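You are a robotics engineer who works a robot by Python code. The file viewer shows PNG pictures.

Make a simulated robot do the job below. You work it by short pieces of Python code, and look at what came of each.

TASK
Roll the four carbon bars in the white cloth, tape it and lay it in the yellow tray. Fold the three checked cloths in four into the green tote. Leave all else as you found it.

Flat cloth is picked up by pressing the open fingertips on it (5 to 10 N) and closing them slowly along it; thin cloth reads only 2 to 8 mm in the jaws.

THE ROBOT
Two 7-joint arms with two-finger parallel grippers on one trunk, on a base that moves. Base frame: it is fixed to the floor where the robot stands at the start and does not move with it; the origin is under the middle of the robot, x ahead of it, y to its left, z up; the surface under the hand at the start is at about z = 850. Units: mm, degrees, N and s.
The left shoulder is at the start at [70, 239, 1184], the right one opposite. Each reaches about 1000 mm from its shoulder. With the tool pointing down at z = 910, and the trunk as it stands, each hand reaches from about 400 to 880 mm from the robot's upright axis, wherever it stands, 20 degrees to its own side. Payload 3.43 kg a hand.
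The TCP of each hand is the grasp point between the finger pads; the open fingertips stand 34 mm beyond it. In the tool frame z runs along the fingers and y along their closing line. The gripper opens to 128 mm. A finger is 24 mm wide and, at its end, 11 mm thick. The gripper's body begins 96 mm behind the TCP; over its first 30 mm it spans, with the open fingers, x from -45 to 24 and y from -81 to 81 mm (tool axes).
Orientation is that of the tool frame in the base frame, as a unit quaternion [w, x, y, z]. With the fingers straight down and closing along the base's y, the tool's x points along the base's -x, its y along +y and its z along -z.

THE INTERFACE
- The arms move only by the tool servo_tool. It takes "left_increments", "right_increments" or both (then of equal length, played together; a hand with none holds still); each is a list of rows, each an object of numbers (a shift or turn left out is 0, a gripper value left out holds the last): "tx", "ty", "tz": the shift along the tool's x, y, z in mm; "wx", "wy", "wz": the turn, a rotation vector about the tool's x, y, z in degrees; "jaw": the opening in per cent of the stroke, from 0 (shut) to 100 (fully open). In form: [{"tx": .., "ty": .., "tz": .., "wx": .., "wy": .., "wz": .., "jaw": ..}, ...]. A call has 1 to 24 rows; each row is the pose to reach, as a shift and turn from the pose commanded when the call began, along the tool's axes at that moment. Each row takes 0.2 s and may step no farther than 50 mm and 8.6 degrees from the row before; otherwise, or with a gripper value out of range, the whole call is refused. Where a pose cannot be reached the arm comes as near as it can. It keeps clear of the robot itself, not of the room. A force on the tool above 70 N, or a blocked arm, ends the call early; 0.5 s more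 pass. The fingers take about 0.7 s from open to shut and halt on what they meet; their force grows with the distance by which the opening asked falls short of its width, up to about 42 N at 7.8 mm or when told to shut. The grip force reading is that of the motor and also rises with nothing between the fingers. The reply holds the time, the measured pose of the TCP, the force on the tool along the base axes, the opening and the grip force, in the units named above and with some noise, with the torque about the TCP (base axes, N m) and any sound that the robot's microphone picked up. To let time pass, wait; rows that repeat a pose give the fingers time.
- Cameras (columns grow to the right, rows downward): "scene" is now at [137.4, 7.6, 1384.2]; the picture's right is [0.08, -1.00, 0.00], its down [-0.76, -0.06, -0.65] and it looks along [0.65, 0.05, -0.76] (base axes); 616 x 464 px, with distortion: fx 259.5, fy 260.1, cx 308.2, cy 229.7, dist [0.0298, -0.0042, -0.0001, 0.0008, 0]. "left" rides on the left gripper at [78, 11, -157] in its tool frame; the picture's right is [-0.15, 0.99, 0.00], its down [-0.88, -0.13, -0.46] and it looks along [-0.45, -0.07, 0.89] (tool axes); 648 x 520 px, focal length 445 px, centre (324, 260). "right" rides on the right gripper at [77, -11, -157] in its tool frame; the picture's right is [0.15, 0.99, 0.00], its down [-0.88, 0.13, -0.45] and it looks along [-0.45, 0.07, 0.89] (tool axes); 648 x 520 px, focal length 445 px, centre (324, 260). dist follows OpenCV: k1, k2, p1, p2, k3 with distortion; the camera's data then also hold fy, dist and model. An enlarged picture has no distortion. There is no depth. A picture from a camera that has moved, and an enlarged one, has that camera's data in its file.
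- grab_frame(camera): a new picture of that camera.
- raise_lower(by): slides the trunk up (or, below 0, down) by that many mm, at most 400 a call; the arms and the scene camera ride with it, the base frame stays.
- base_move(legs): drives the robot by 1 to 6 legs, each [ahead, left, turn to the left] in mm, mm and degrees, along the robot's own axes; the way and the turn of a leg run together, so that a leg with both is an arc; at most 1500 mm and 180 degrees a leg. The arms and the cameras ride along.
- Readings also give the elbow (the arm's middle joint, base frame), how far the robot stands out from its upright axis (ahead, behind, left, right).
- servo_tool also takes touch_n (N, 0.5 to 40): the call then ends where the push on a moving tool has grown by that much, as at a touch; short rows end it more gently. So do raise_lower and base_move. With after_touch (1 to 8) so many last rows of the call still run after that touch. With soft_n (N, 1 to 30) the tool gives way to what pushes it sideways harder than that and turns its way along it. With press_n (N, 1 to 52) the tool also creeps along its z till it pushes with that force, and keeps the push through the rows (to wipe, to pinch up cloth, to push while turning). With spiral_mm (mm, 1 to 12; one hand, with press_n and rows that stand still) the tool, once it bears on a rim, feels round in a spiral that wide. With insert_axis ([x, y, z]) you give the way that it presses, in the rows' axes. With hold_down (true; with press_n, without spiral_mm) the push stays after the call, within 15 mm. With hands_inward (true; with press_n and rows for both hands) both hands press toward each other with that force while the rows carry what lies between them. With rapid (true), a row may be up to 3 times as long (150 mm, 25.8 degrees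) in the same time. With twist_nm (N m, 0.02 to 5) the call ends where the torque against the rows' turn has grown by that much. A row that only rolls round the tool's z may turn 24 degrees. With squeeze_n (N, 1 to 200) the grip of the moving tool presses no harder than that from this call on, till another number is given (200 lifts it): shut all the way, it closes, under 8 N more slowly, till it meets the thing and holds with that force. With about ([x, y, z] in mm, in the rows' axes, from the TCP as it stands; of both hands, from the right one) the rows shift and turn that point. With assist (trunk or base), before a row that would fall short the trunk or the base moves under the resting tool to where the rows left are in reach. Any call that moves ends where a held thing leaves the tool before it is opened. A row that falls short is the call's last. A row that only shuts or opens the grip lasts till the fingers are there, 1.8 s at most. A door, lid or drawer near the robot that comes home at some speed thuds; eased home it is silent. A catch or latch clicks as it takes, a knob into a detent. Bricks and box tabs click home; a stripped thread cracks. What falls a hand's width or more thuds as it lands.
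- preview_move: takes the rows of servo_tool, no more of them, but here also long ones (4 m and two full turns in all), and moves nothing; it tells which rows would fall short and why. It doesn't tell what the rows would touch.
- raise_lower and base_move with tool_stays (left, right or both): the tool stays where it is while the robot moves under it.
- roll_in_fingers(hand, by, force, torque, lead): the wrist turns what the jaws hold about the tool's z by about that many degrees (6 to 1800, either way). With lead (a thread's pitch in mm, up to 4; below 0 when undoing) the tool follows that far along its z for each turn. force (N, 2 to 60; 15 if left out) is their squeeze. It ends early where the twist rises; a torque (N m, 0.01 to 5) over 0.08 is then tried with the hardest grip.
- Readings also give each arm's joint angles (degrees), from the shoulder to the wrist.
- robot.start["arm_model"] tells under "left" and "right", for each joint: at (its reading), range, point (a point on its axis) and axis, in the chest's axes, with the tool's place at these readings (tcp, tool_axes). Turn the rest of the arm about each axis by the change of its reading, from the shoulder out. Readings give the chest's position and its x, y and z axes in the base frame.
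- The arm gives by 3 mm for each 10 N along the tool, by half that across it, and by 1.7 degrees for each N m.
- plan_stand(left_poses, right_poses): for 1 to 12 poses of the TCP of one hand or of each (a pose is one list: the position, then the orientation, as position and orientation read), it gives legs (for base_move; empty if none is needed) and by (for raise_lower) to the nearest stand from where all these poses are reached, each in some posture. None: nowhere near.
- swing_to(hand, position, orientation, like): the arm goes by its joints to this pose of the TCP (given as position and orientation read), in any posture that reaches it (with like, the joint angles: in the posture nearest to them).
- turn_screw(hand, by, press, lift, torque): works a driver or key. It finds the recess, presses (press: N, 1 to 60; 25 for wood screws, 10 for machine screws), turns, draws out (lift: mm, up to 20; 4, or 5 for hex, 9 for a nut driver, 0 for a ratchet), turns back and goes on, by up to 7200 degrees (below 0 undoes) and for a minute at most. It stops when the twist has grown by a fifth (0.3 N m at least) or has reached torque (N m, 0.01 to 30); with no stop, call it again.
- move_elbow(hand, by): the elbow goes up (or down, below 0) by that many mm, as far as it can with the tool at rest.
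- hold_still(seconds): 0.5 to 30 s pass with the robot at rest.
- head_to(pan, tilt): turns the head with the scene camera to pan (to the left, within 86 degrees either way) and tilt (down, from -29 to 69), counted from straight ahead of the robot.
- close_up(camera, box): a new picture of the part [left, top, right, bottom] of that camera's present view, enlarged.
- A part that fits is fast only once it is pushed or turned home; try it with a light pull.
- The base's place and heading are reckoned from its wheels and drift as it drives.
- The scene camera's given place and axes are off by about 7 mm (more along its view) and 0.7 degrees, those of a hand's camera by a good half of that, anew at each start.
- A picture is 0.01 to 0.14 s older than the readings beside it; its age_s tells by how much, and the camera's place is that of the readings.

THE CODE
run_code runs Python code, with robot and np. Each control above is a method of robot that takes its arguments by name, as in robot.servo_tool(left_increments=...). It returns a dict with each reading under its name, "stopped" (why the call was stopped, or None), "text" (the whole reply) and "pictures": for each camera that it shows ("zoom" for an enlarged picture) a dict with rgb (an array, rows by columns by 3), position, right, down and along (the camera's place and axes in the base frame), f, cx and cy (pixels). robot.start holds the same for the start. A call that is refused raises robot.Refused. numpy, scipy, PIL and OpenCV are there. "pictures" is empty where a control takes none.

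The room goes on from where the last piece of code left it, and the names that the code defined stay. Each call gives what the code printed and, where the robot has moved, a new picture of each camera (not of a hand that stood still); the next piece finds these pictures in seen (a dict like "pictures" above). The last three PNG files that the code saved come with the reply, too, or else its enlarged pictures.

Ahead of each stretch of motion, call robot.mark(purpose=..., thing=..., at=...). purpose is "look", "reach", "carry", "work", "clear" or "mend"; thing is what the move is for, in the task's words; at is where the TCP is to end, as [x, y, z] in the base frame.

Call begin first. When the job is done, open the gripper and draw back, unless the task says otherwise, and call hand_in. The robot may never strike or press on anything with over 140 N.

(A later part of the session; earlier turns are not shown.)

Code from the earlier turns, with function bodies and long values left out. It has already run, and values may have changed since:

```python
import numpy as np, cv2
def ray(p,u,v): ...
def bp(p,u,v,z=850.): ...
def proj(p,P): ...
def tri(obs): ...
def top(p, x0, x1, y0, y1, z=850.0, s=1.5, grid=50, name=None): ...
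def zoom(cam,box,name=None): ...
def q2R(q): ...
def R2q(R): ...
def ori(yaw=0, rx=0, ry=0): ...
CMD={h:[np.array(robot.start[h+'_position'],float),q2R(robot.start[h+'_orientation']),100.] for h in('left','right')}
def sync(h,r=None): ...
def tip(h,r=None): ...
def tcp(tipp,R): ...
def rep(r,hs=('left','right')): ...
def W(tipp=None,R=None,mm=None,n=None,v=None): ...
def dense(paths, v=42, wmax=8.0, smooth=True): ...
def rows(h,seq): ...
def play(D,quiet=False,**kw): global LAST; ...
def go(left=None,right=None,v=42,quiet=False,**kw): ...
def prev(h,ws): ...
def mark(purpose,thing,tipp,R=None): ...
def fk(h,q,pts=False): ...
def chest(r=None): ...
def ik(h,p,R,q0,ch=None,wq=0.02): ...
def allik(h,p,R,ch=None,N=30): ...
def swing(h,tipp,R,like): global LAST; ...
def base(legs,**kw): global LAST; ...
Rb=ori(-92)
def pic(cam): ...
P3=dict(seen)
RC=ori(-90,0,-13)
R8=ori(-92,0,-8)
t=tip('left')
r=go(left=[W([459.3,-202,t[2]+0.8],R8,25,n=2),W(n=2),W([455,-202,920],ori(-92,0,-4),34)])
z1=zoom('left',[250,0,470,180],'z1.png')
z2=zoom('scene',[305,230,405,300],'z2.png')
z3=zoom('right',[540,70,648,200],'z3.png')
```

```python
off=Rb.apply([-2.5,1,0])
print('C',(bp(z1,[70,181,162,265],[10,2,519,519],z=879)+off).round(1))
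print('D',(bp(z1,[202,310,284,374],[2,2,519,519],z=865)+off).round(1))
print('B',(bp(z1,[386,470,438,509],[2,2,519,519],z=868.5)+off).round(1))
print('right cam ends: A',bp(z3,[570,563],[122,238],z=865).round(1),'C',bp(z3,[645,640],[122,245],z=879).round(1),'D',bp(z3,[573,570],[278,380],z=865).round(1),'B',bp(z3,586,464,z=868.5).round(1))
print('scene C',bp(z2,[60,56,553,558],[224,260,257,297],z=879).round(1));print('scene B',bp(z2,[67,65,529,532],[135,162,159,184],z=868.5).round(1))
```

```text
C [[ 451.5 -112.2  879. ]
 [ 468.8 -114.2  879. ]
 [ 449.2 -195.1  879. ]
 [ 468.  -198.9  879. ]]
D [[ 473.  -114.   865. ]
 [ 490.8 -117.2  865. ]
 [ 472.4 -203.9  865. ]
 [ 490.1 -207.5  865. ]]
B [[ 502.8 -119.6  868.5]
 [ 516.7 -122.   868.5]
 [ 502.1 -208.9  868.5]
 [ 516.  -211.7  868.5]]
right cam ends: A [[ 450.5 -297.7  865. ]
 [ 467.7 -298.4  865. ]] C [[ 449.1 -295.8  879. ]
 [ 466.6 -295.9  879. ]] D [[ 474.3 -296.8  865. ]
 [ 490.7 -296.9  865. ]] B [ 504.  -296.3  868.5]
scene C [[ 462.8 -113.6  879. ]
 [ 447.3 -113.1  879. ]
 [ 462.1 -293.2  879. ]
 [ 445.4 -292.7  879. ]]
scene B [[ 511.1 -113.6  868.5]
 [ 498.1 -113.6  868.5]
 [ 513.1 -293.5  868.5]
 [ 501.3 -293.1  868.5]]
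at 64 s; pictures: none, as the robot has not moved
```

```python
R9=ori(-90.5)
mark('mend','carbon bars',[480,-203,881],R9)
go(left=[W([508,-203.5,895],R9,22,v=25),W([509.6,-203.5,868],R9,v=14)],quiet=True)
r=go(left=[W([509.6,-203.5,861.5],R9,n=3)],touch_n=3)
r=go(left=[W(mm=0),W(n=1)])
if 11<r['left_opening']<17:
    r=go(left=[W([509,-203.5,888],R9,v=14),W([480,-203.5,888],R9,v=15),W([480,-203.5,881.3],R9,n=3),W(n=1)])
```

```text
STOP: stopped in row 3 (left hand): the force on the tool changed by as much as was asked; the commanded pose now lies on the row's line, as far along as the tool got
t 66.2 stopped stopped in row 3 (left hand): the force on the tool changed by as much as was asked; the commanded pose now lies on the row's line, as far along as the tool got
  left tip [ 510.1 -203.5  864.5] err [0. 0. 0.] 0.0 F [-0.2, 0.5, 0.7] open 21.8 grip 0.0 J [83, 8, -89, 102, 83, -92, 3]
t 67.2 stopped None
  left tip [ 509.7 -203.5  864.6] err [-0.6  0.1  0.1] 0.4 F [-0.1, 0.4, 1.3] open 13.3 grip 19.1 J [83, 8, -89, 102, 83, -92, 4]
t 69.1 stopped None
  left tip [ 479.4 -203.7  880.9] err [-0.7 -0.2 -0.4] 0.3 F [0.1, 0.5, -0.1] open 13.3 grip 19.4 J [84, 8, -88, 107, 84, -93, 9]
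at 69 s; pictures: scene, left
```

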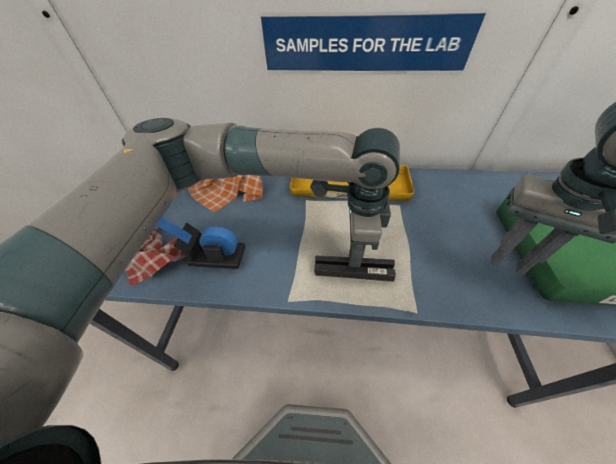

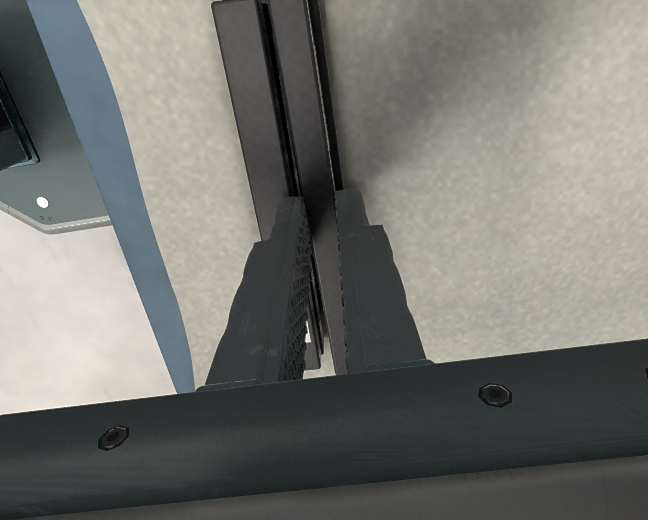

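```python
mark('clear','carbon bars',[479,-203,915],R9)
go(left=[W(mm=19,n=2),W(n=2),W([480,-203.5,915],R9,24)],quiet=True)
RL=ori(3);RR=ori(-6)
mark('reach','white cloth',[392,-87,851],RL)
r=go(left=[W([400,-95,915],ori(-10),34),W([393,-87,885],RL)],right=[W([400,-340,925],ori(-10),34),W([384,-303,885],RR)],squeeze_n=200)
top(pic('left'),340,560,-230,0,s=3,grid=20,name='t1.png');top(pic('right'),340,560,-400,-170,s=3,grid=20,name='t2.png');
```

```text
t 74.0 stopped None
  left tip [392.6 -87.3 884.6] err [-0.6 -0.3 -0.4] 0.6 F [-0.1, 0.6, 0.6] open 33.3 grip 0.0 J [82, 22, -86, 133, 85, -96, 114]
  right tip [ 383.  -303.7  883.8] err [-1.  -0.6 -1.2] 0.3 F [0.7, -0.6, 0.2] open 33.3 grip 0.0 J [94, 43, -100, 143, -94, 84, -74]
at 74 s; pictures: scene, right, left, t1.png, t2.png
```

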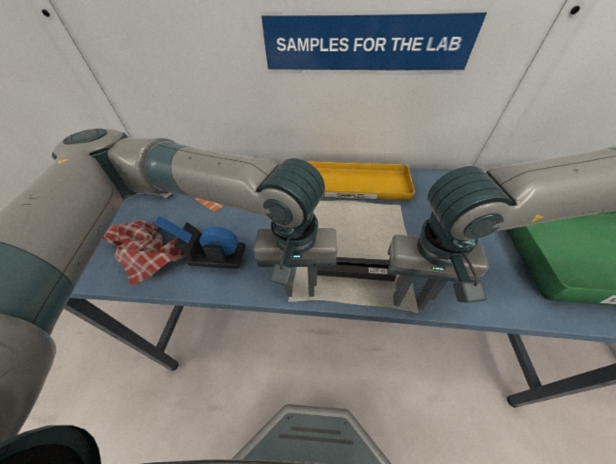

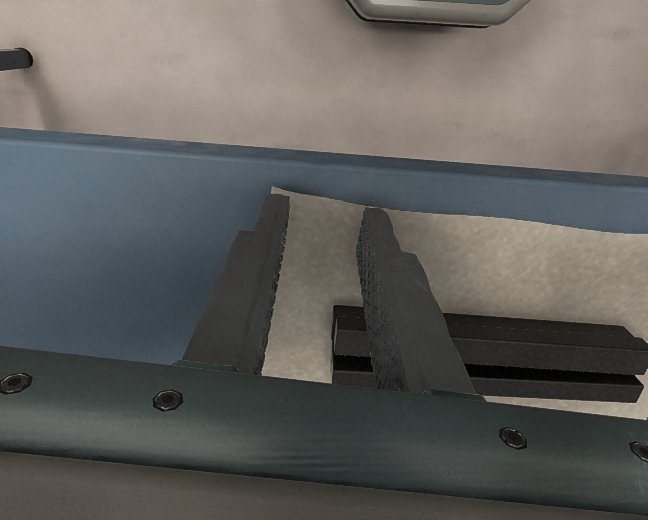

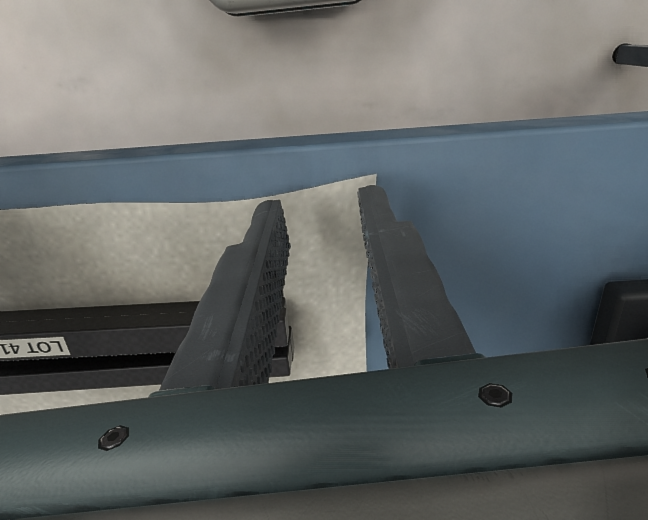

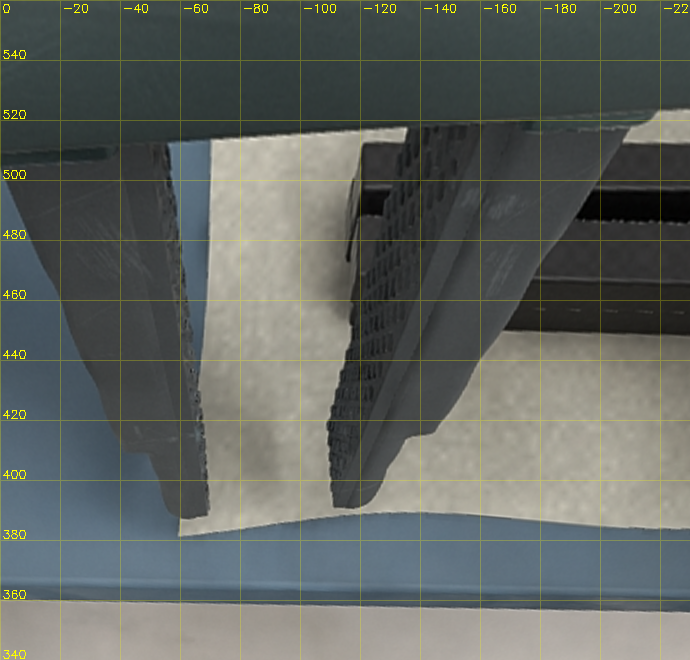

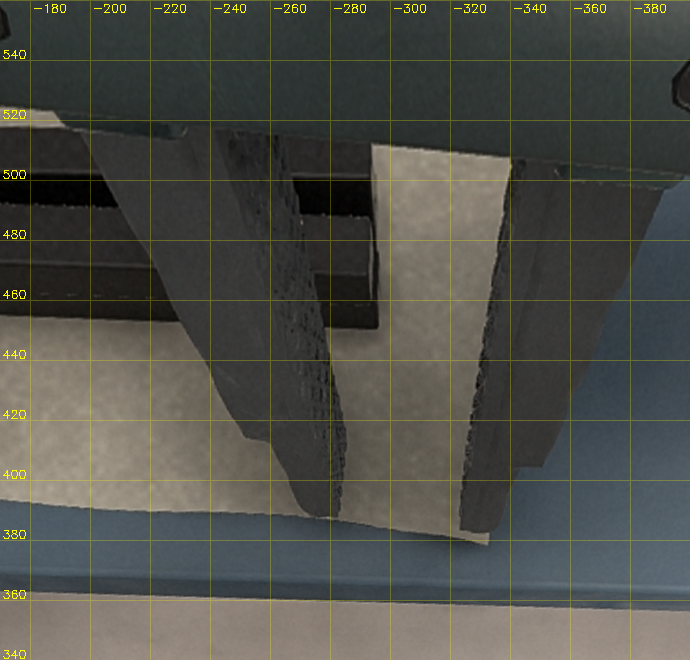

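```python
def pinch(spec,op,press=7,n=8):
    # spec: hand -> shift of the fingertip centre while shutting
    P={}
    for h,d in spec.items():
        p0=CMD[h][0]+CMD[h][1].apply([0,0,34])
        P[h]=[W(n=3),W(p0+np.array(d,float),None,0,n=n),W(n=2)]
    r=play(dense(P),press_n=press)
    for h in spec: sync(h,r)
    return r
go(left=[W([390.5,-87,862],RL,v=25),W([390.5,-87,851.5],RL,n=3)],right=[W([383.5,-304.5,862],RR,v=25),W([383.5,-304.5,852],RR,n=3)])
r=pinch({'left':RL.apply([0,-15,0]),'right':RR.apply([0,15,0])},34)
zoom('left',[200,100,460,310],'z1.png');zoom('right',[200,100,460,310],'z2.png');
```

```text
t 75.2 stopped None
  left tip [389.8 -87.1 851.3] err [-0.9 -0.1 -0.2] 0.5 F [0.3, 0.4, 1.6] open 33.3 grip 0.1 J [79, 22, -89, 133, 80, -95, 114]
  right tip [ 383.3 -305.2  851.6] err [-0.2 -0.6 -0.4] 0.2 F [-0.8, -0.2, 2.4] open 33.3 grip 0.1 J [90, 43, -102, 142, -100, 83, -74]
t 78.3 stopped None
  left tip [ 390.8 -102.2  851.2] err [-0.8 -0.3 -0.3] 0.6 F [-0.6, 1.9, 5.1] open 1.9 grip 9.9 J [79, 19, -89, 131, 80, -95, 114]
  right tip [ 384.7 -290.5  851.5] err [-0.7 -0.9 -0.5] 0.5 F [-0.5, -2.6, 7.1] open 2.2 grip 6.6 J [89, 41, -102, 142, -100, 83, -72]
at 78 s; pictures: scene, right, left, z1.png, z2.png
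```

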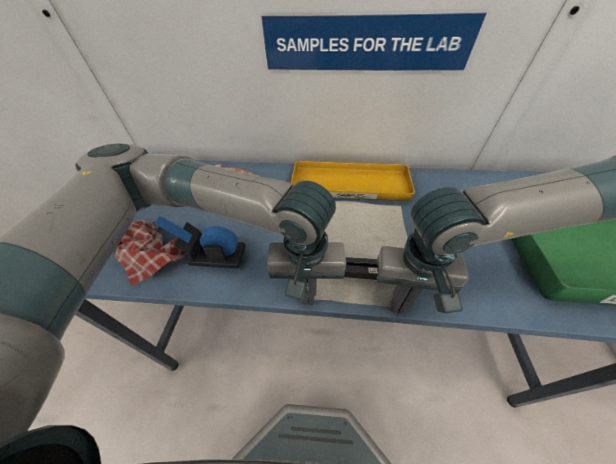

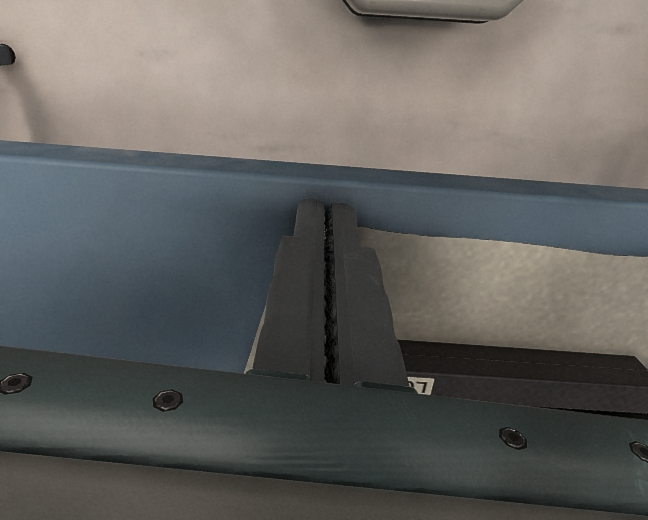

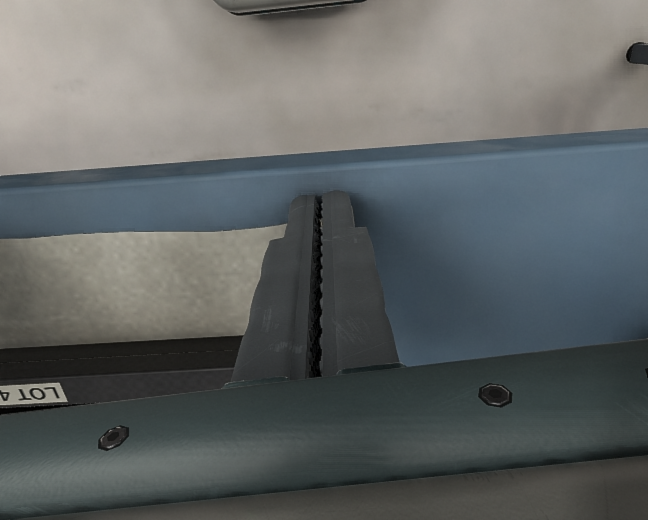

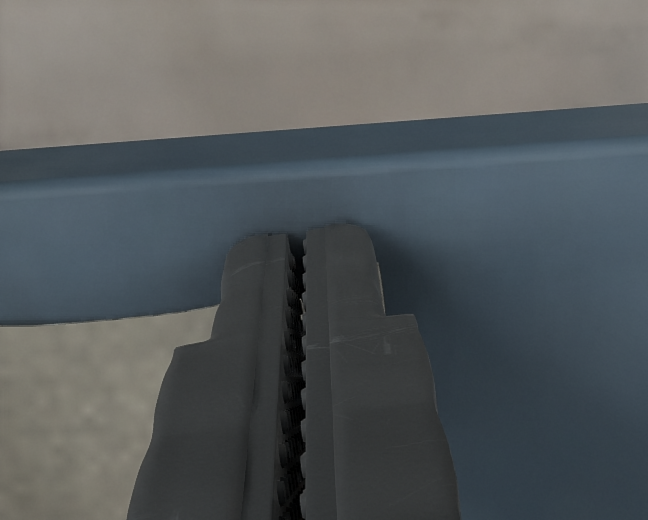

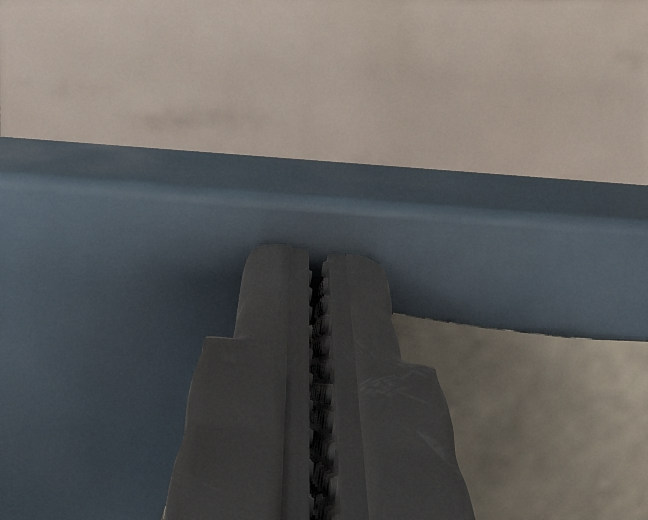

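```python
def arc1(h,yaw,y,L):
    ws=[]
    for ph in(20,45,70,90,120,150,172):
        th=62*ph/172;R=ori(yaw*(1-ph/172),0,th);a=np.radians(ph)
        E=np.array([450-L*np.cos(a),y,851.5+L*np.sin(a)]) if ph<=90 else np.array([450-(L-27)*np.cos(a),y,879+(L-27)*np.sin(a)+3*(ph-90)/82])
        ws.append(W(E+R.apply([12,0,0]),R,0,n=2 if ph<50 else 1))
    return ws
aL=arc1('left',3,-101.5,47);aR=arc1('right',-6,-291,50)
print([w['p'].round().tolist() for w in aL])
p1=prev('left',aL);p2=prev('right',aR)
if 'every row' in p1['text'] and 'every row' in p2['text']:
    mark('work','white cloth',aL[-1]['p'],aL[-1]['R'])
    r=go(left=aL,right=aR)
    zoom('scene',[270,200,440,325],'z1.png')
```

```text
[[394.0, -102.0, 869.0], [405.0, -102.0, 888.0], [423.0, -102.0, 901.0], [440.0, -102.0, 905.0], [451.0, -102.0, 906.0], [460.0, -102.0, 901.0], [464.0, -102.0, 895.0]]
left every row is in reach
right every row is in reach
t 81.2 stopped None
  left tip [ 464.8 -101.1  892.8] err [ 0.7  0.6 -2.8] 0.6 F [-1.1, -0.1, 1.8] open 1.9 grip 9.9 J [77, 10, -93, 65, 134, -114, 63]
  right tip [ 467.2 -290.   893.4] err [ 0.1  1.  -2.7] 0.4 F [0.4, 0.3, 2.1] open 1.9 grip 6.3 J [85, 24, -108, 73, -42, 112, -129]
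at 81 s; pictures: scene, right, left, z1.png
```

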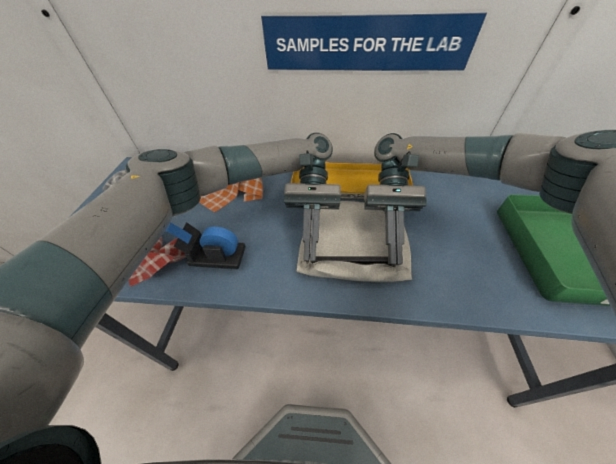

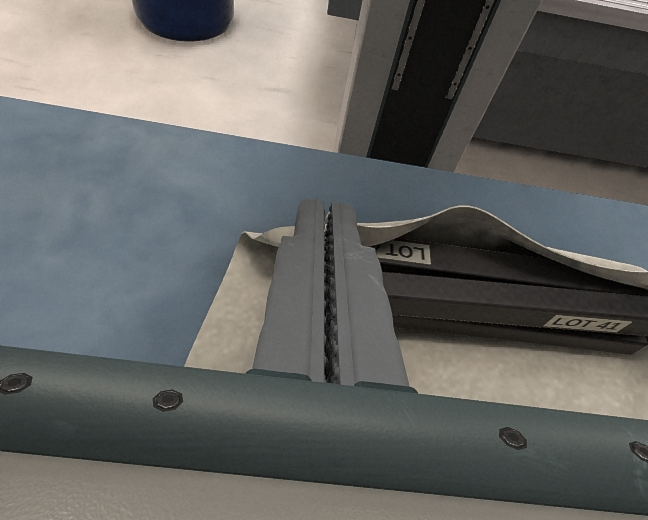

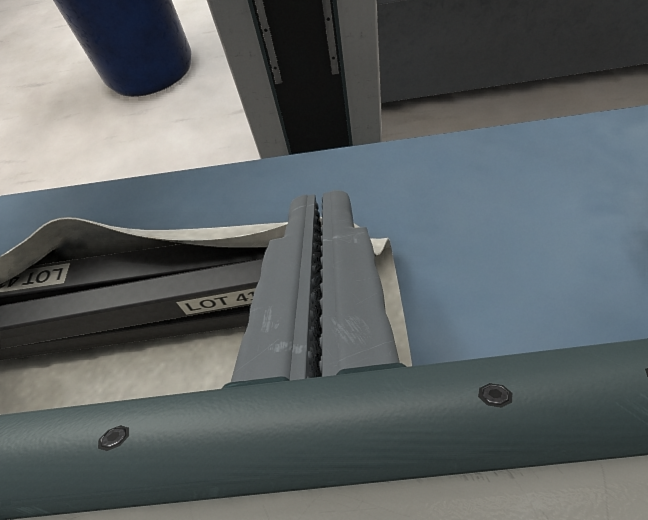

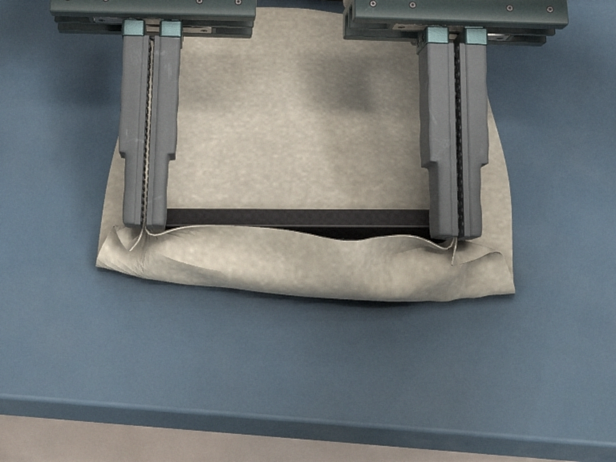

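```python
za=zoom('left',[0,150,420,400],'z1.png');zb_=zoom('right',[220,150,648,400],'z2.png');zc=zoom('scene',[288,235,422,300],'z3.png')
for uv in [(30,300),(300,325),(585,330)]: print(bp(zc,*uv,z=860).round())
```

```text
[423. -70. 860.]
[ 420. -200.  860.]
[ 427. -336.  860.]
at 81 s; pictures: z1.png, z2.png, z3.png
```

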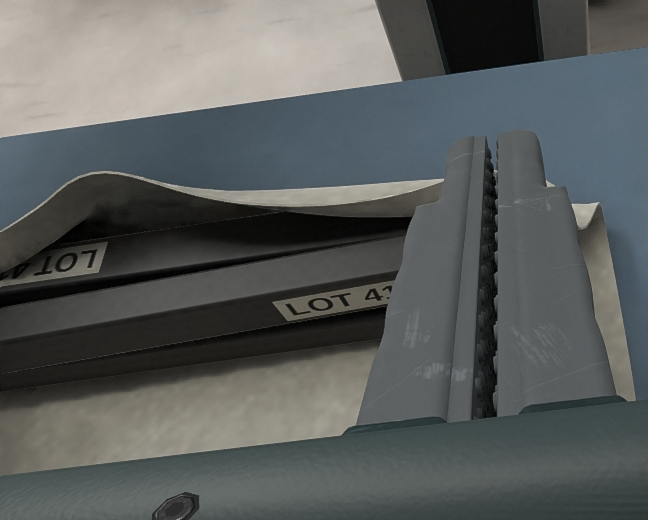

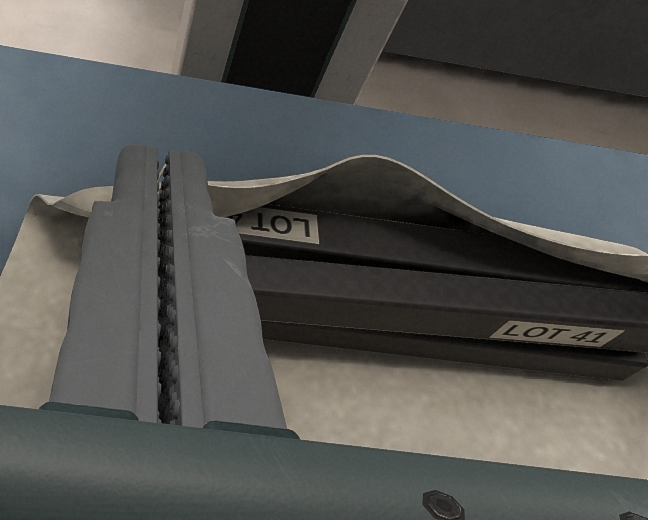

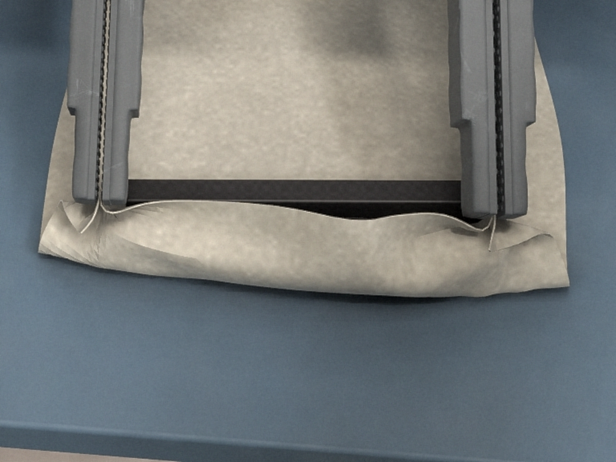

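```python
print('B top',bp(zc,[300,300],[180,200],z=882.5).round(1))
print('hump',tri([(za,103,172),(zb_,372,156)]))
print('C label corner',tri([(za,108,241),(zb_,318,213)]),tri([(za,97,272),(zb_,319,244)]))
print('B label',tri([(za,274,303),(zb_,505,321)]),tri([(za,287,322),(zb_,490,339)]))
print('edge low',tri([(za,380,217),(zb_,648,282)]))
top(pic('scene'),340,760,-400,0,s=1.8,name='t1.png')
top(P3['scene'],340,760,-400,0,s=1.8,name='t2.png');
print(tip('left'),proj(zc,tip('left')),proj(zc,tip('right')))
```

```text
B top [[ 488.  -199.6  882.5]
 [ 476.  -199.2  882.5]]
hump (array([ 449.5, -224.1,  902.9]), [2.1, 2.1])
C label corner (array([ 457.7, -234.9,  880. ]), [1.4, 1.4]) (array([ 470. , -235.4,  879.7]), [1.6, 1.6])
B label (array([ 488.6, -174.8,  876.9]), [1.6, 1.6]) (array([ 489.9, -174.5,  866.8]), [1.7, 1.7])
edge low (array([ 478. , -136.4,  895.9]), [3.2, 3.2])
[ 464.76434386 -101.13270777  892.75871428] [100.92322789 194.6820486 ] [494.19598636 214.83905583]
at 81 s; pictures: t1.png, t2.png
```

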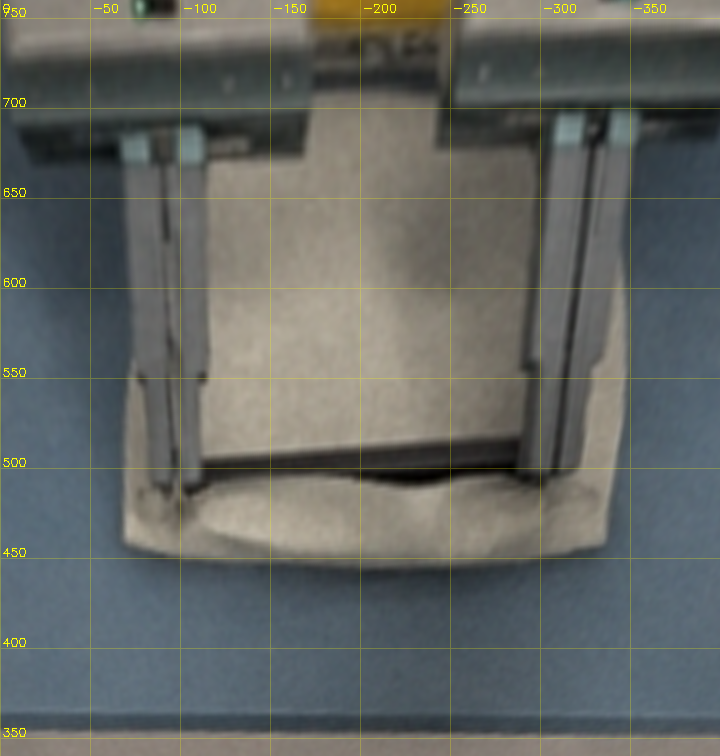

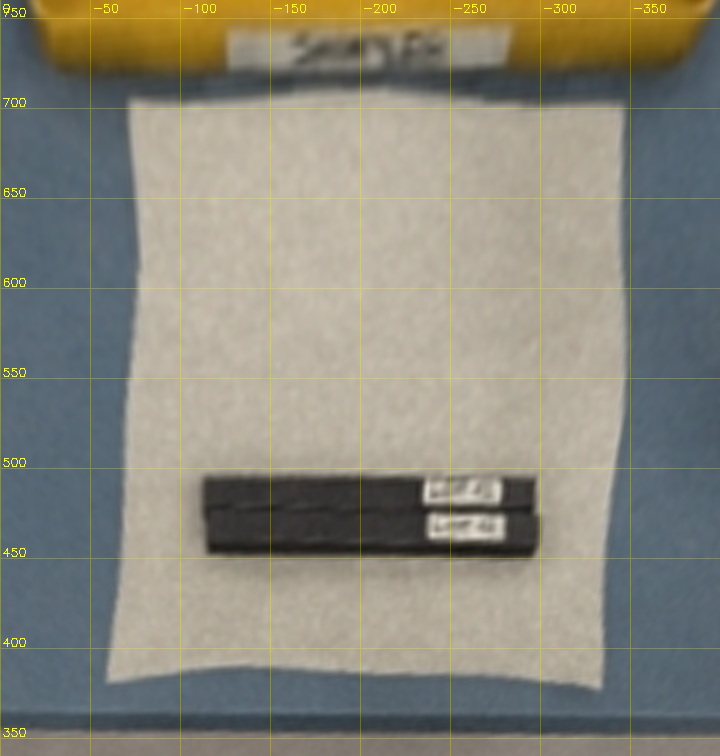

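```python
R62=ori(0,0,62)
r=go(left=[W([466,-98,898],R62,n=2),W([472,-94,897],R62,n=3)],right=[W([467,-293,900],R62,n=2),W([474,-297,899.5],R62,n=3)])
za=zoom('left',[0,150,420,400],'z1.png');zb_=zoom('right',[220,150,648,400],'z2.png');zc=zoom('scene',[288,235,422,300],'z3.png')
```

```text
t 82.7 stopped None
  left tip [473.  -94.4 894.3] err [ 1.1 -0.2 -2.9] 0.4 F [-1.3, 0.0, 1.2] open 1.9 grip 10.2 J [80, 10, -97, 64, 136, -113, 60]
  right tip [ 474.5 -296.   897. ] err [ 0.6  1.  -2.7] 0.3 F [0.7, -1.0, 2.4] open 1.9 grip 6.5 J [87, 23, -112, 72, -40, 112, -132]
at 84 s; pictures: scene, right, left, z1.png, z2.png, z3.png
```

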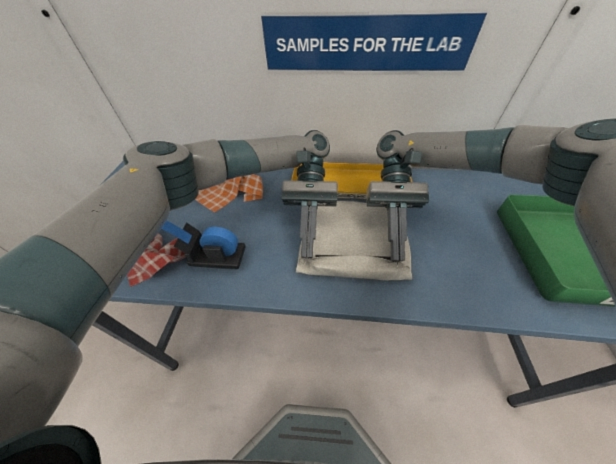

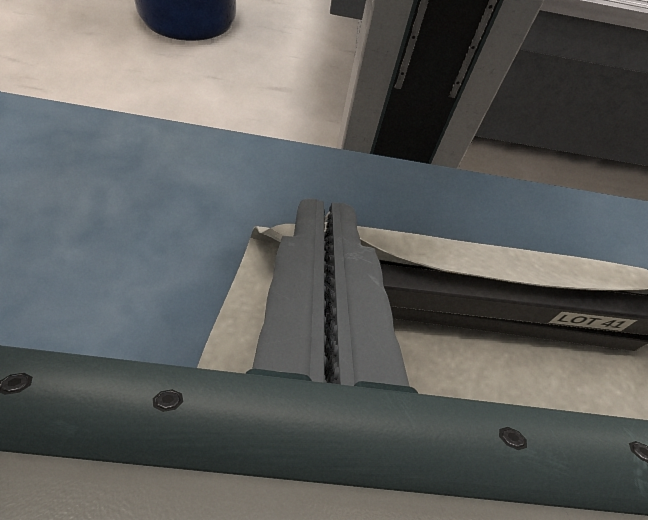

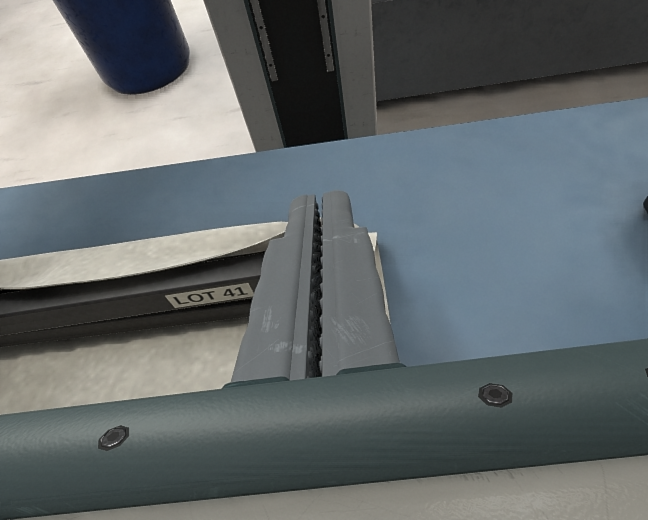

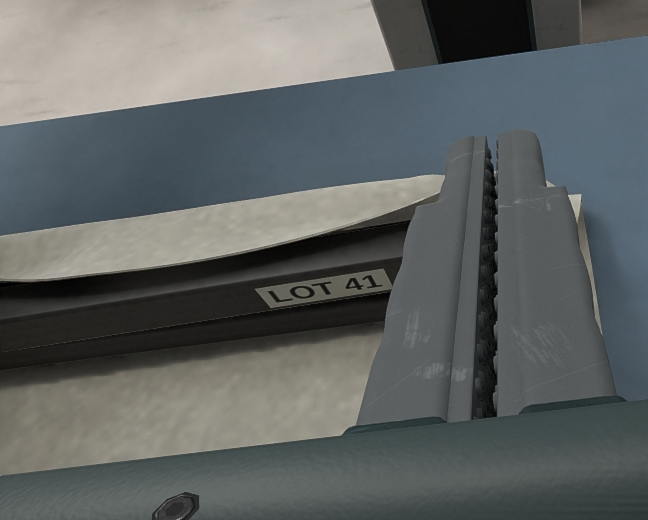

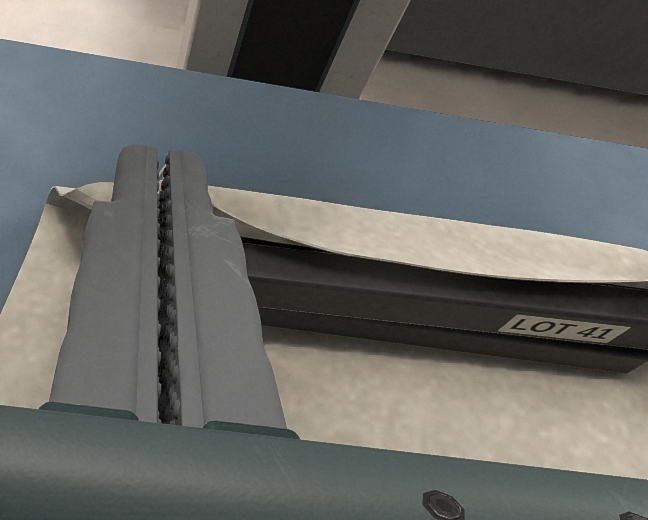

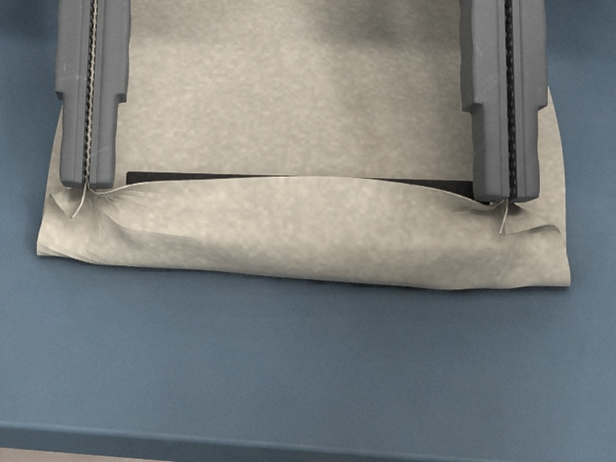

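```python
mark('clear','white cloth',[510,-90,925],ori(0,0,50))
r=go(left=[W([473,-88,896],R62,14,n=3),W([500,-86,915],ori(0,0,58),20,n=2),W([600,-95,925],ori(0,0,15),30)],
     right=[W([475,-303,899],R62,14,n=3),W([502,-305,918],ori(0,0,58),20,n=2),W([598,-315,925],ori(0,0,15),30)])
zc=zoom('scene',[288,235,422,315],'z3.png')
```

```text
t 86.8 stopped None
  left tip [600.4 -95.2 922.2] err [ 0.7 -0.2 -2.8] 0.6 F [-0.5, 0.9, 0.4] open 30.0 grip 0.0 J [95, 15, -98, 80, 110, -91, 63]
  right tip [ 598.2 -314.3  921.4] err [ 0.3  0.7 -3.6] 0.2 F [0.1, -0.7, 1.2] open 30.0 grip 0.0 J [105, 30, -114, 89, -64, 83, -128]
at 87 s; pictures: scene, right, left, z3.png
```

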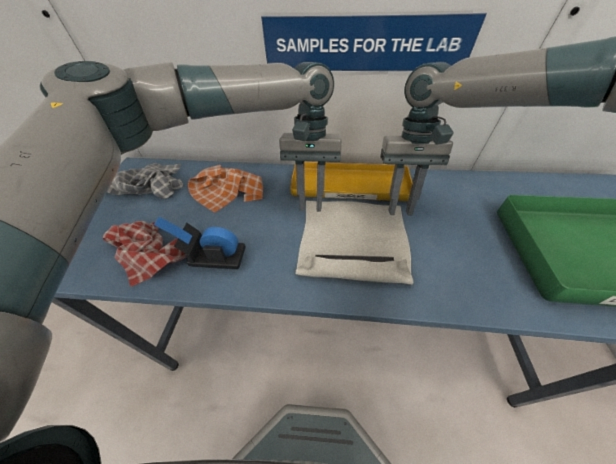

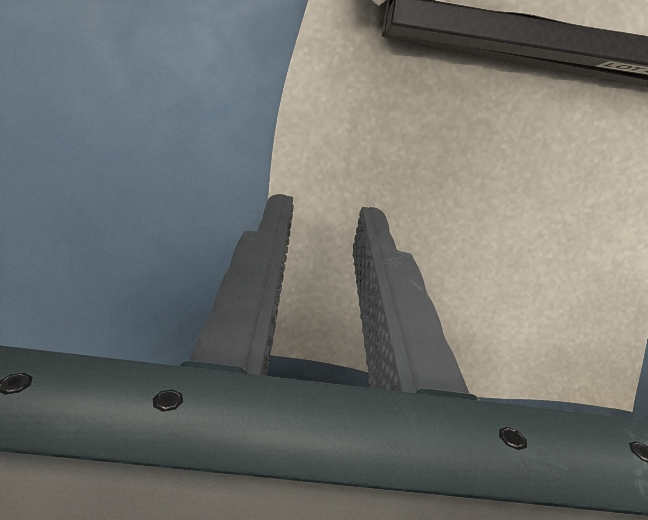

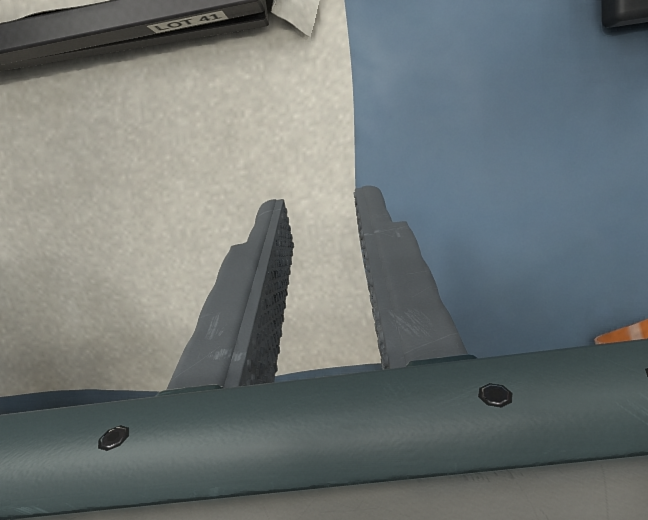

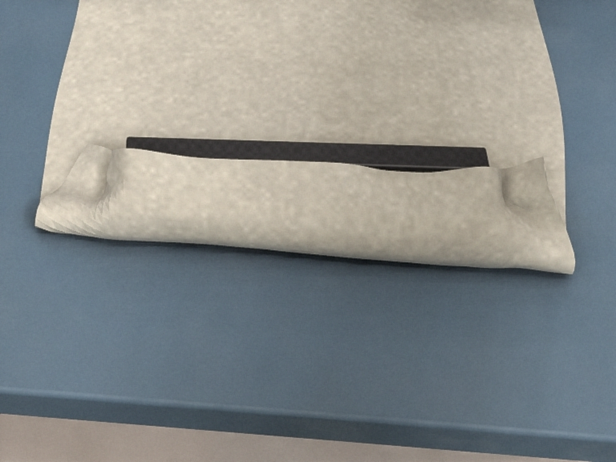

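```python
R0=ori(0)
mark('reach','white cloth',[699,-100,851],R0)
r=go(left=[W([690,-100,895],R0,34)],right=[W([686,-319,895],R0,34)])
top(pic('left'),620,800,-220,0,s=3,grid=20,name='t1.png');top(pic('right'),620,800,-410,-190,s=3,grid=20,name='t2.png');
```

```text
t 88.1 stopped None
  left tip [ 690.4 -100.   891.5] err [ 0.5  0.1 -3.5] 0.3 F [-0.3, 0.4, 0.1] open 32.9 grip 0.1 J [95, 13, -101, 75, 97, -81, 61]
  right tip [ 685.8 -318.4  891.1] err [ 0.   0.7 -3.9] 0.4 F [-0.1, 0.0, 1.0] open 32.9 grip 0.0 J [103, 29, -115, 84, -76, 73, -129]
at 88 s; pictures: scene, right, left, t1.png, t2.png
```

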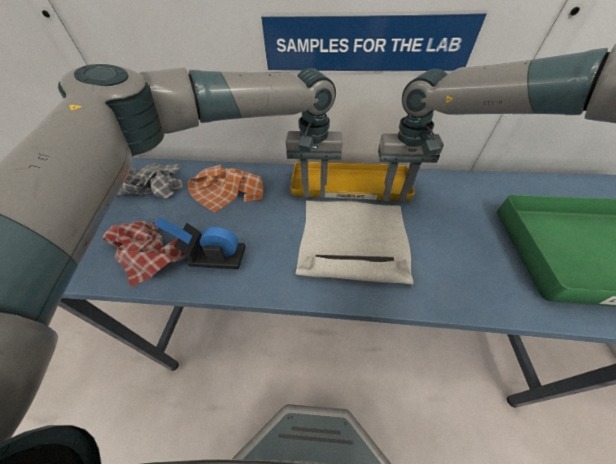

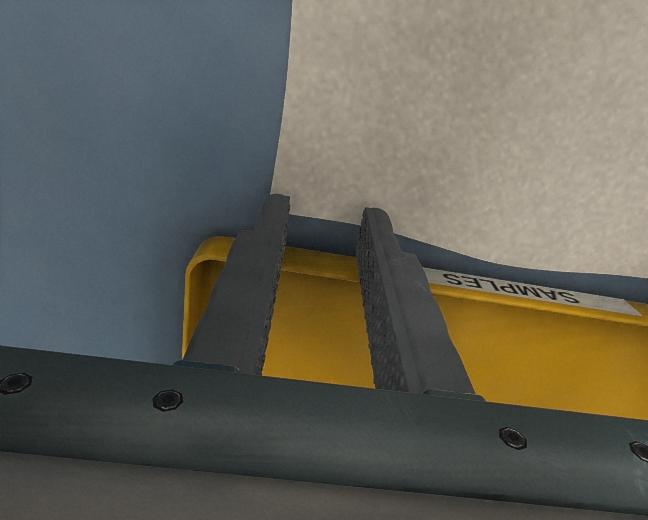

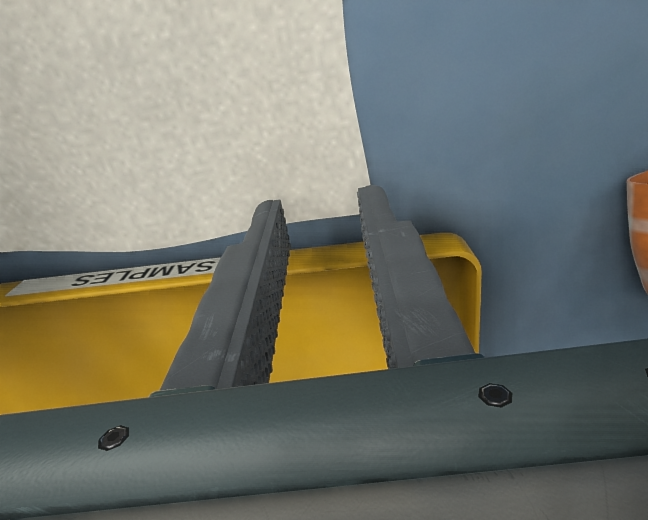

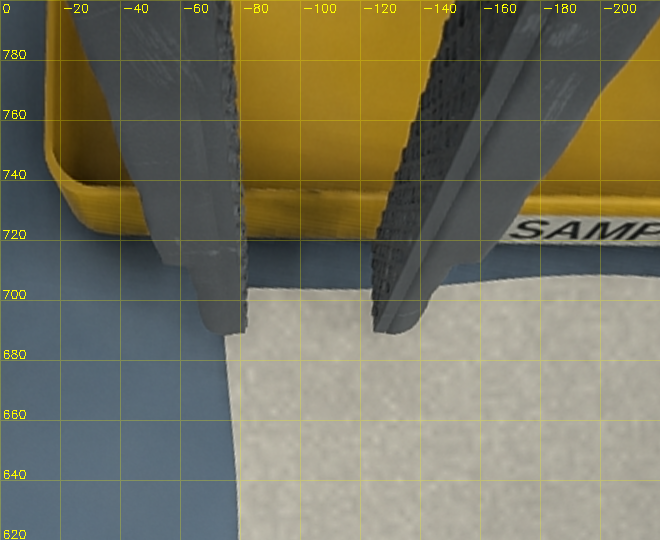

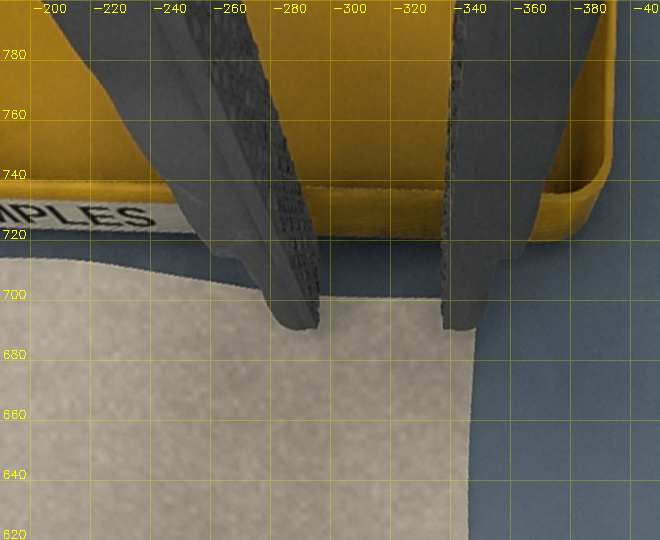

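```python
go(left=[W([699.5,-100,868],R0,v=25),W([699.5,-100,855.5],R0,n=3)],right=[W([693,-321.5,868],R0,v=25),W([693,-321.5,856],R0,n=3)])
r=pinch({'left':[0,-15,0],'right':[0,15,0]},34)
```

```text
t 89.5 stopped None
  left tip [ 699.7 -100.2  851.6] err [ 0.3 -0.1 -3.9] 0.3 F [-0.7, 0.6, 0.6] open 32.9 grip 0.1 J [91, 12, -102, 71, 95, -79, 59]
  right tip [ 693.5 -321.4  852. ] err [ 0.7  0.2 -4. ] 0.4 F [0.1, 0.2, 0.8] open 32.9 grip 0.2 J [99, 28, -115, 82, -78, 71, -130]
t 92.3 stopped None
  left tip [ 700.2 -115.2  851.3] err [ 0.8 -0.1 -4.2] 0.3 F [-0.1, 2.5, 7.8] open 1.9 grip 9.9 J [91, 10, -101, 69, 94, -80, 59]
  right tip [ 693.8 -306.1  851.8] err [ 0.9  0.5 -4.2] 0.2 F [-0.8, -2.2, 7.1] open 1.5 grip 41.9 J [99, 27, -115, 81, -79, 71, -129]
at 92 s; pictures: scene, right, left
```

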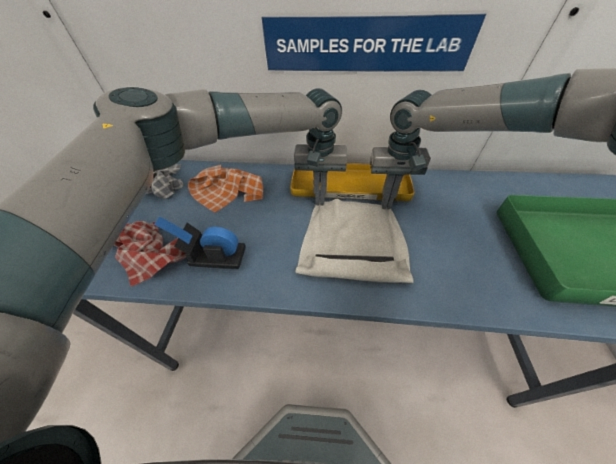

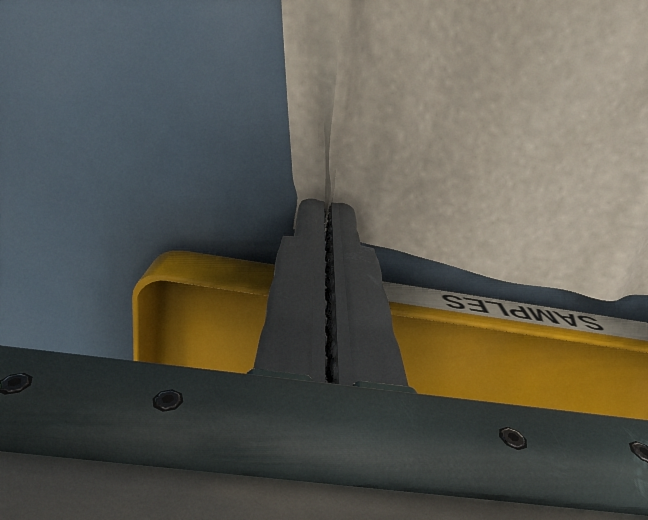

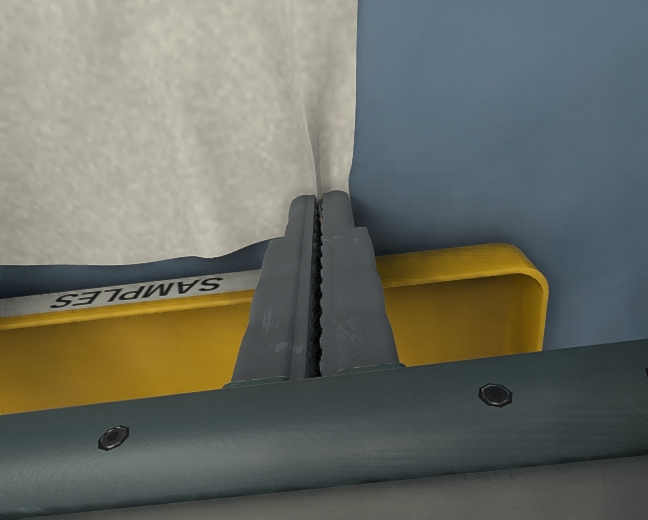

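```python
mark('work','white cloth',[342,-112,890],R0)
go(left=[W([690,-113,885],R0,v=25),W([640,-111,958]),W([575,-110,1000]),W([510,-109,1008])],
   right=[W([684,-307,885],R0,v=25),W([636,-307,956]),W([572,-307,997]),W([510,-307,1004])])
base([[-80,0,0]])
print(tip('left'),tip('right'))
R5=ori(0,0,-6)
r=go(left=[W([385,-108,968],R5),W([357,-108,925],R5,v=25),W([347,-108,895],R5,v=15)],right=[W([389,-306,966],R5),W([362,-306,924],R5,v=25),W([353,-306,895],R5,v=15)])
zc=zoom('scene',[270,200,440,330],'z3.png')
```

```text
t 94.9 stopped None
  left tip [ 510.  -109.3 1005. ] err [ 0.  -0.1 -3. ] 0.4 F [-0.2, 0.0, 0.4] open 1.9 grip 9.7 J [105, 20, -94, 110, 104, -86, 89]
  right tip [ 509.7 -307.5 1001.3] err [-0.2 -0.5 -2.7] 0.2 F [0.2, -0.4, -0.3] open 1.5 grip 42.4 J [118, 39, -111, 119, -72, 78, -106]
[-77.5, -128.0, 0.1] None
[ 432.29579988 -108.80379213 1004.00122398] [ 432.19600184 -307.2        1000.20061199]
t 98.8 stopped None
  left tip [ 346.4 -108.   895.2] err [-0.5  0.1  0.2] 0.2 F [0.1, 0.9, 0.1] open 1.9 grip 9.7 J [98, 18, -102, 130, 84, -80, 113]
  right tip [ 352.2 -306.5  895.4] err [-0.8 -0.4  0.4] 0.1 F [-0.2, 0.3, 0.4] open 1.5 grip 41.7 J [111, 40, -118, 140, -98, 70, -81]
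at 99 s; pictures: scene, right, left, z3.png
```

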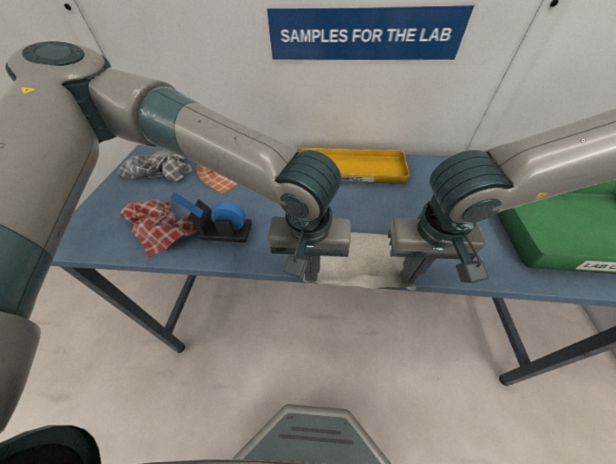

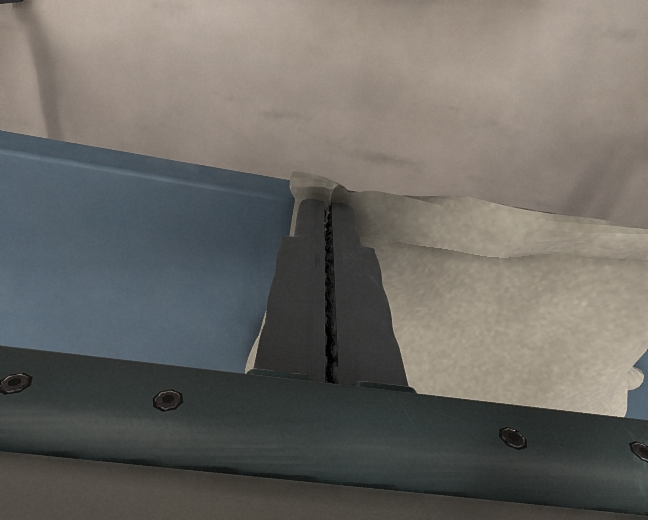

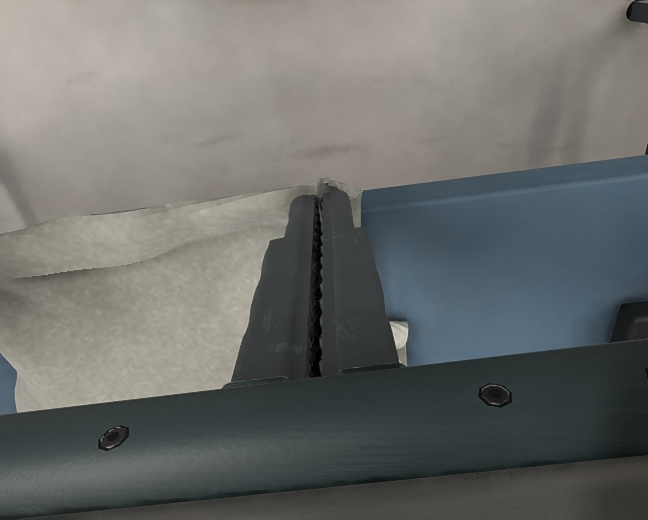

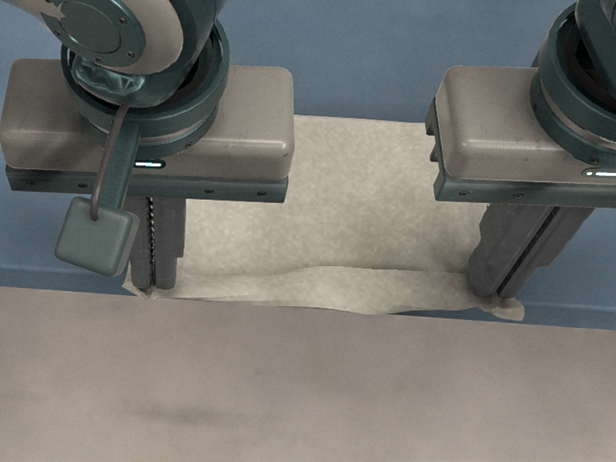

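```python
print(bp(zc,[300,360,425],[116,119,122],z=883).round(1))
print('tip check',proj(zc,tip('left')),proj(zc,tip('right')))
zt=zoom('scene',[290,140,420,200],'z1.png')
top(seen['scene'],300,900,-500,100,s=1.2,name='t1.png');
```

```text
[[ 480.2 -200.2  883. ]
 [ 480.6 -241.8  883. ]
 [ 481.3 -286.6  883. ]]
tip check [155.38840547 265.0041106 ] [489.8400652  278.47587807]
at 99 s; pictures: z1.png, t1.png
```

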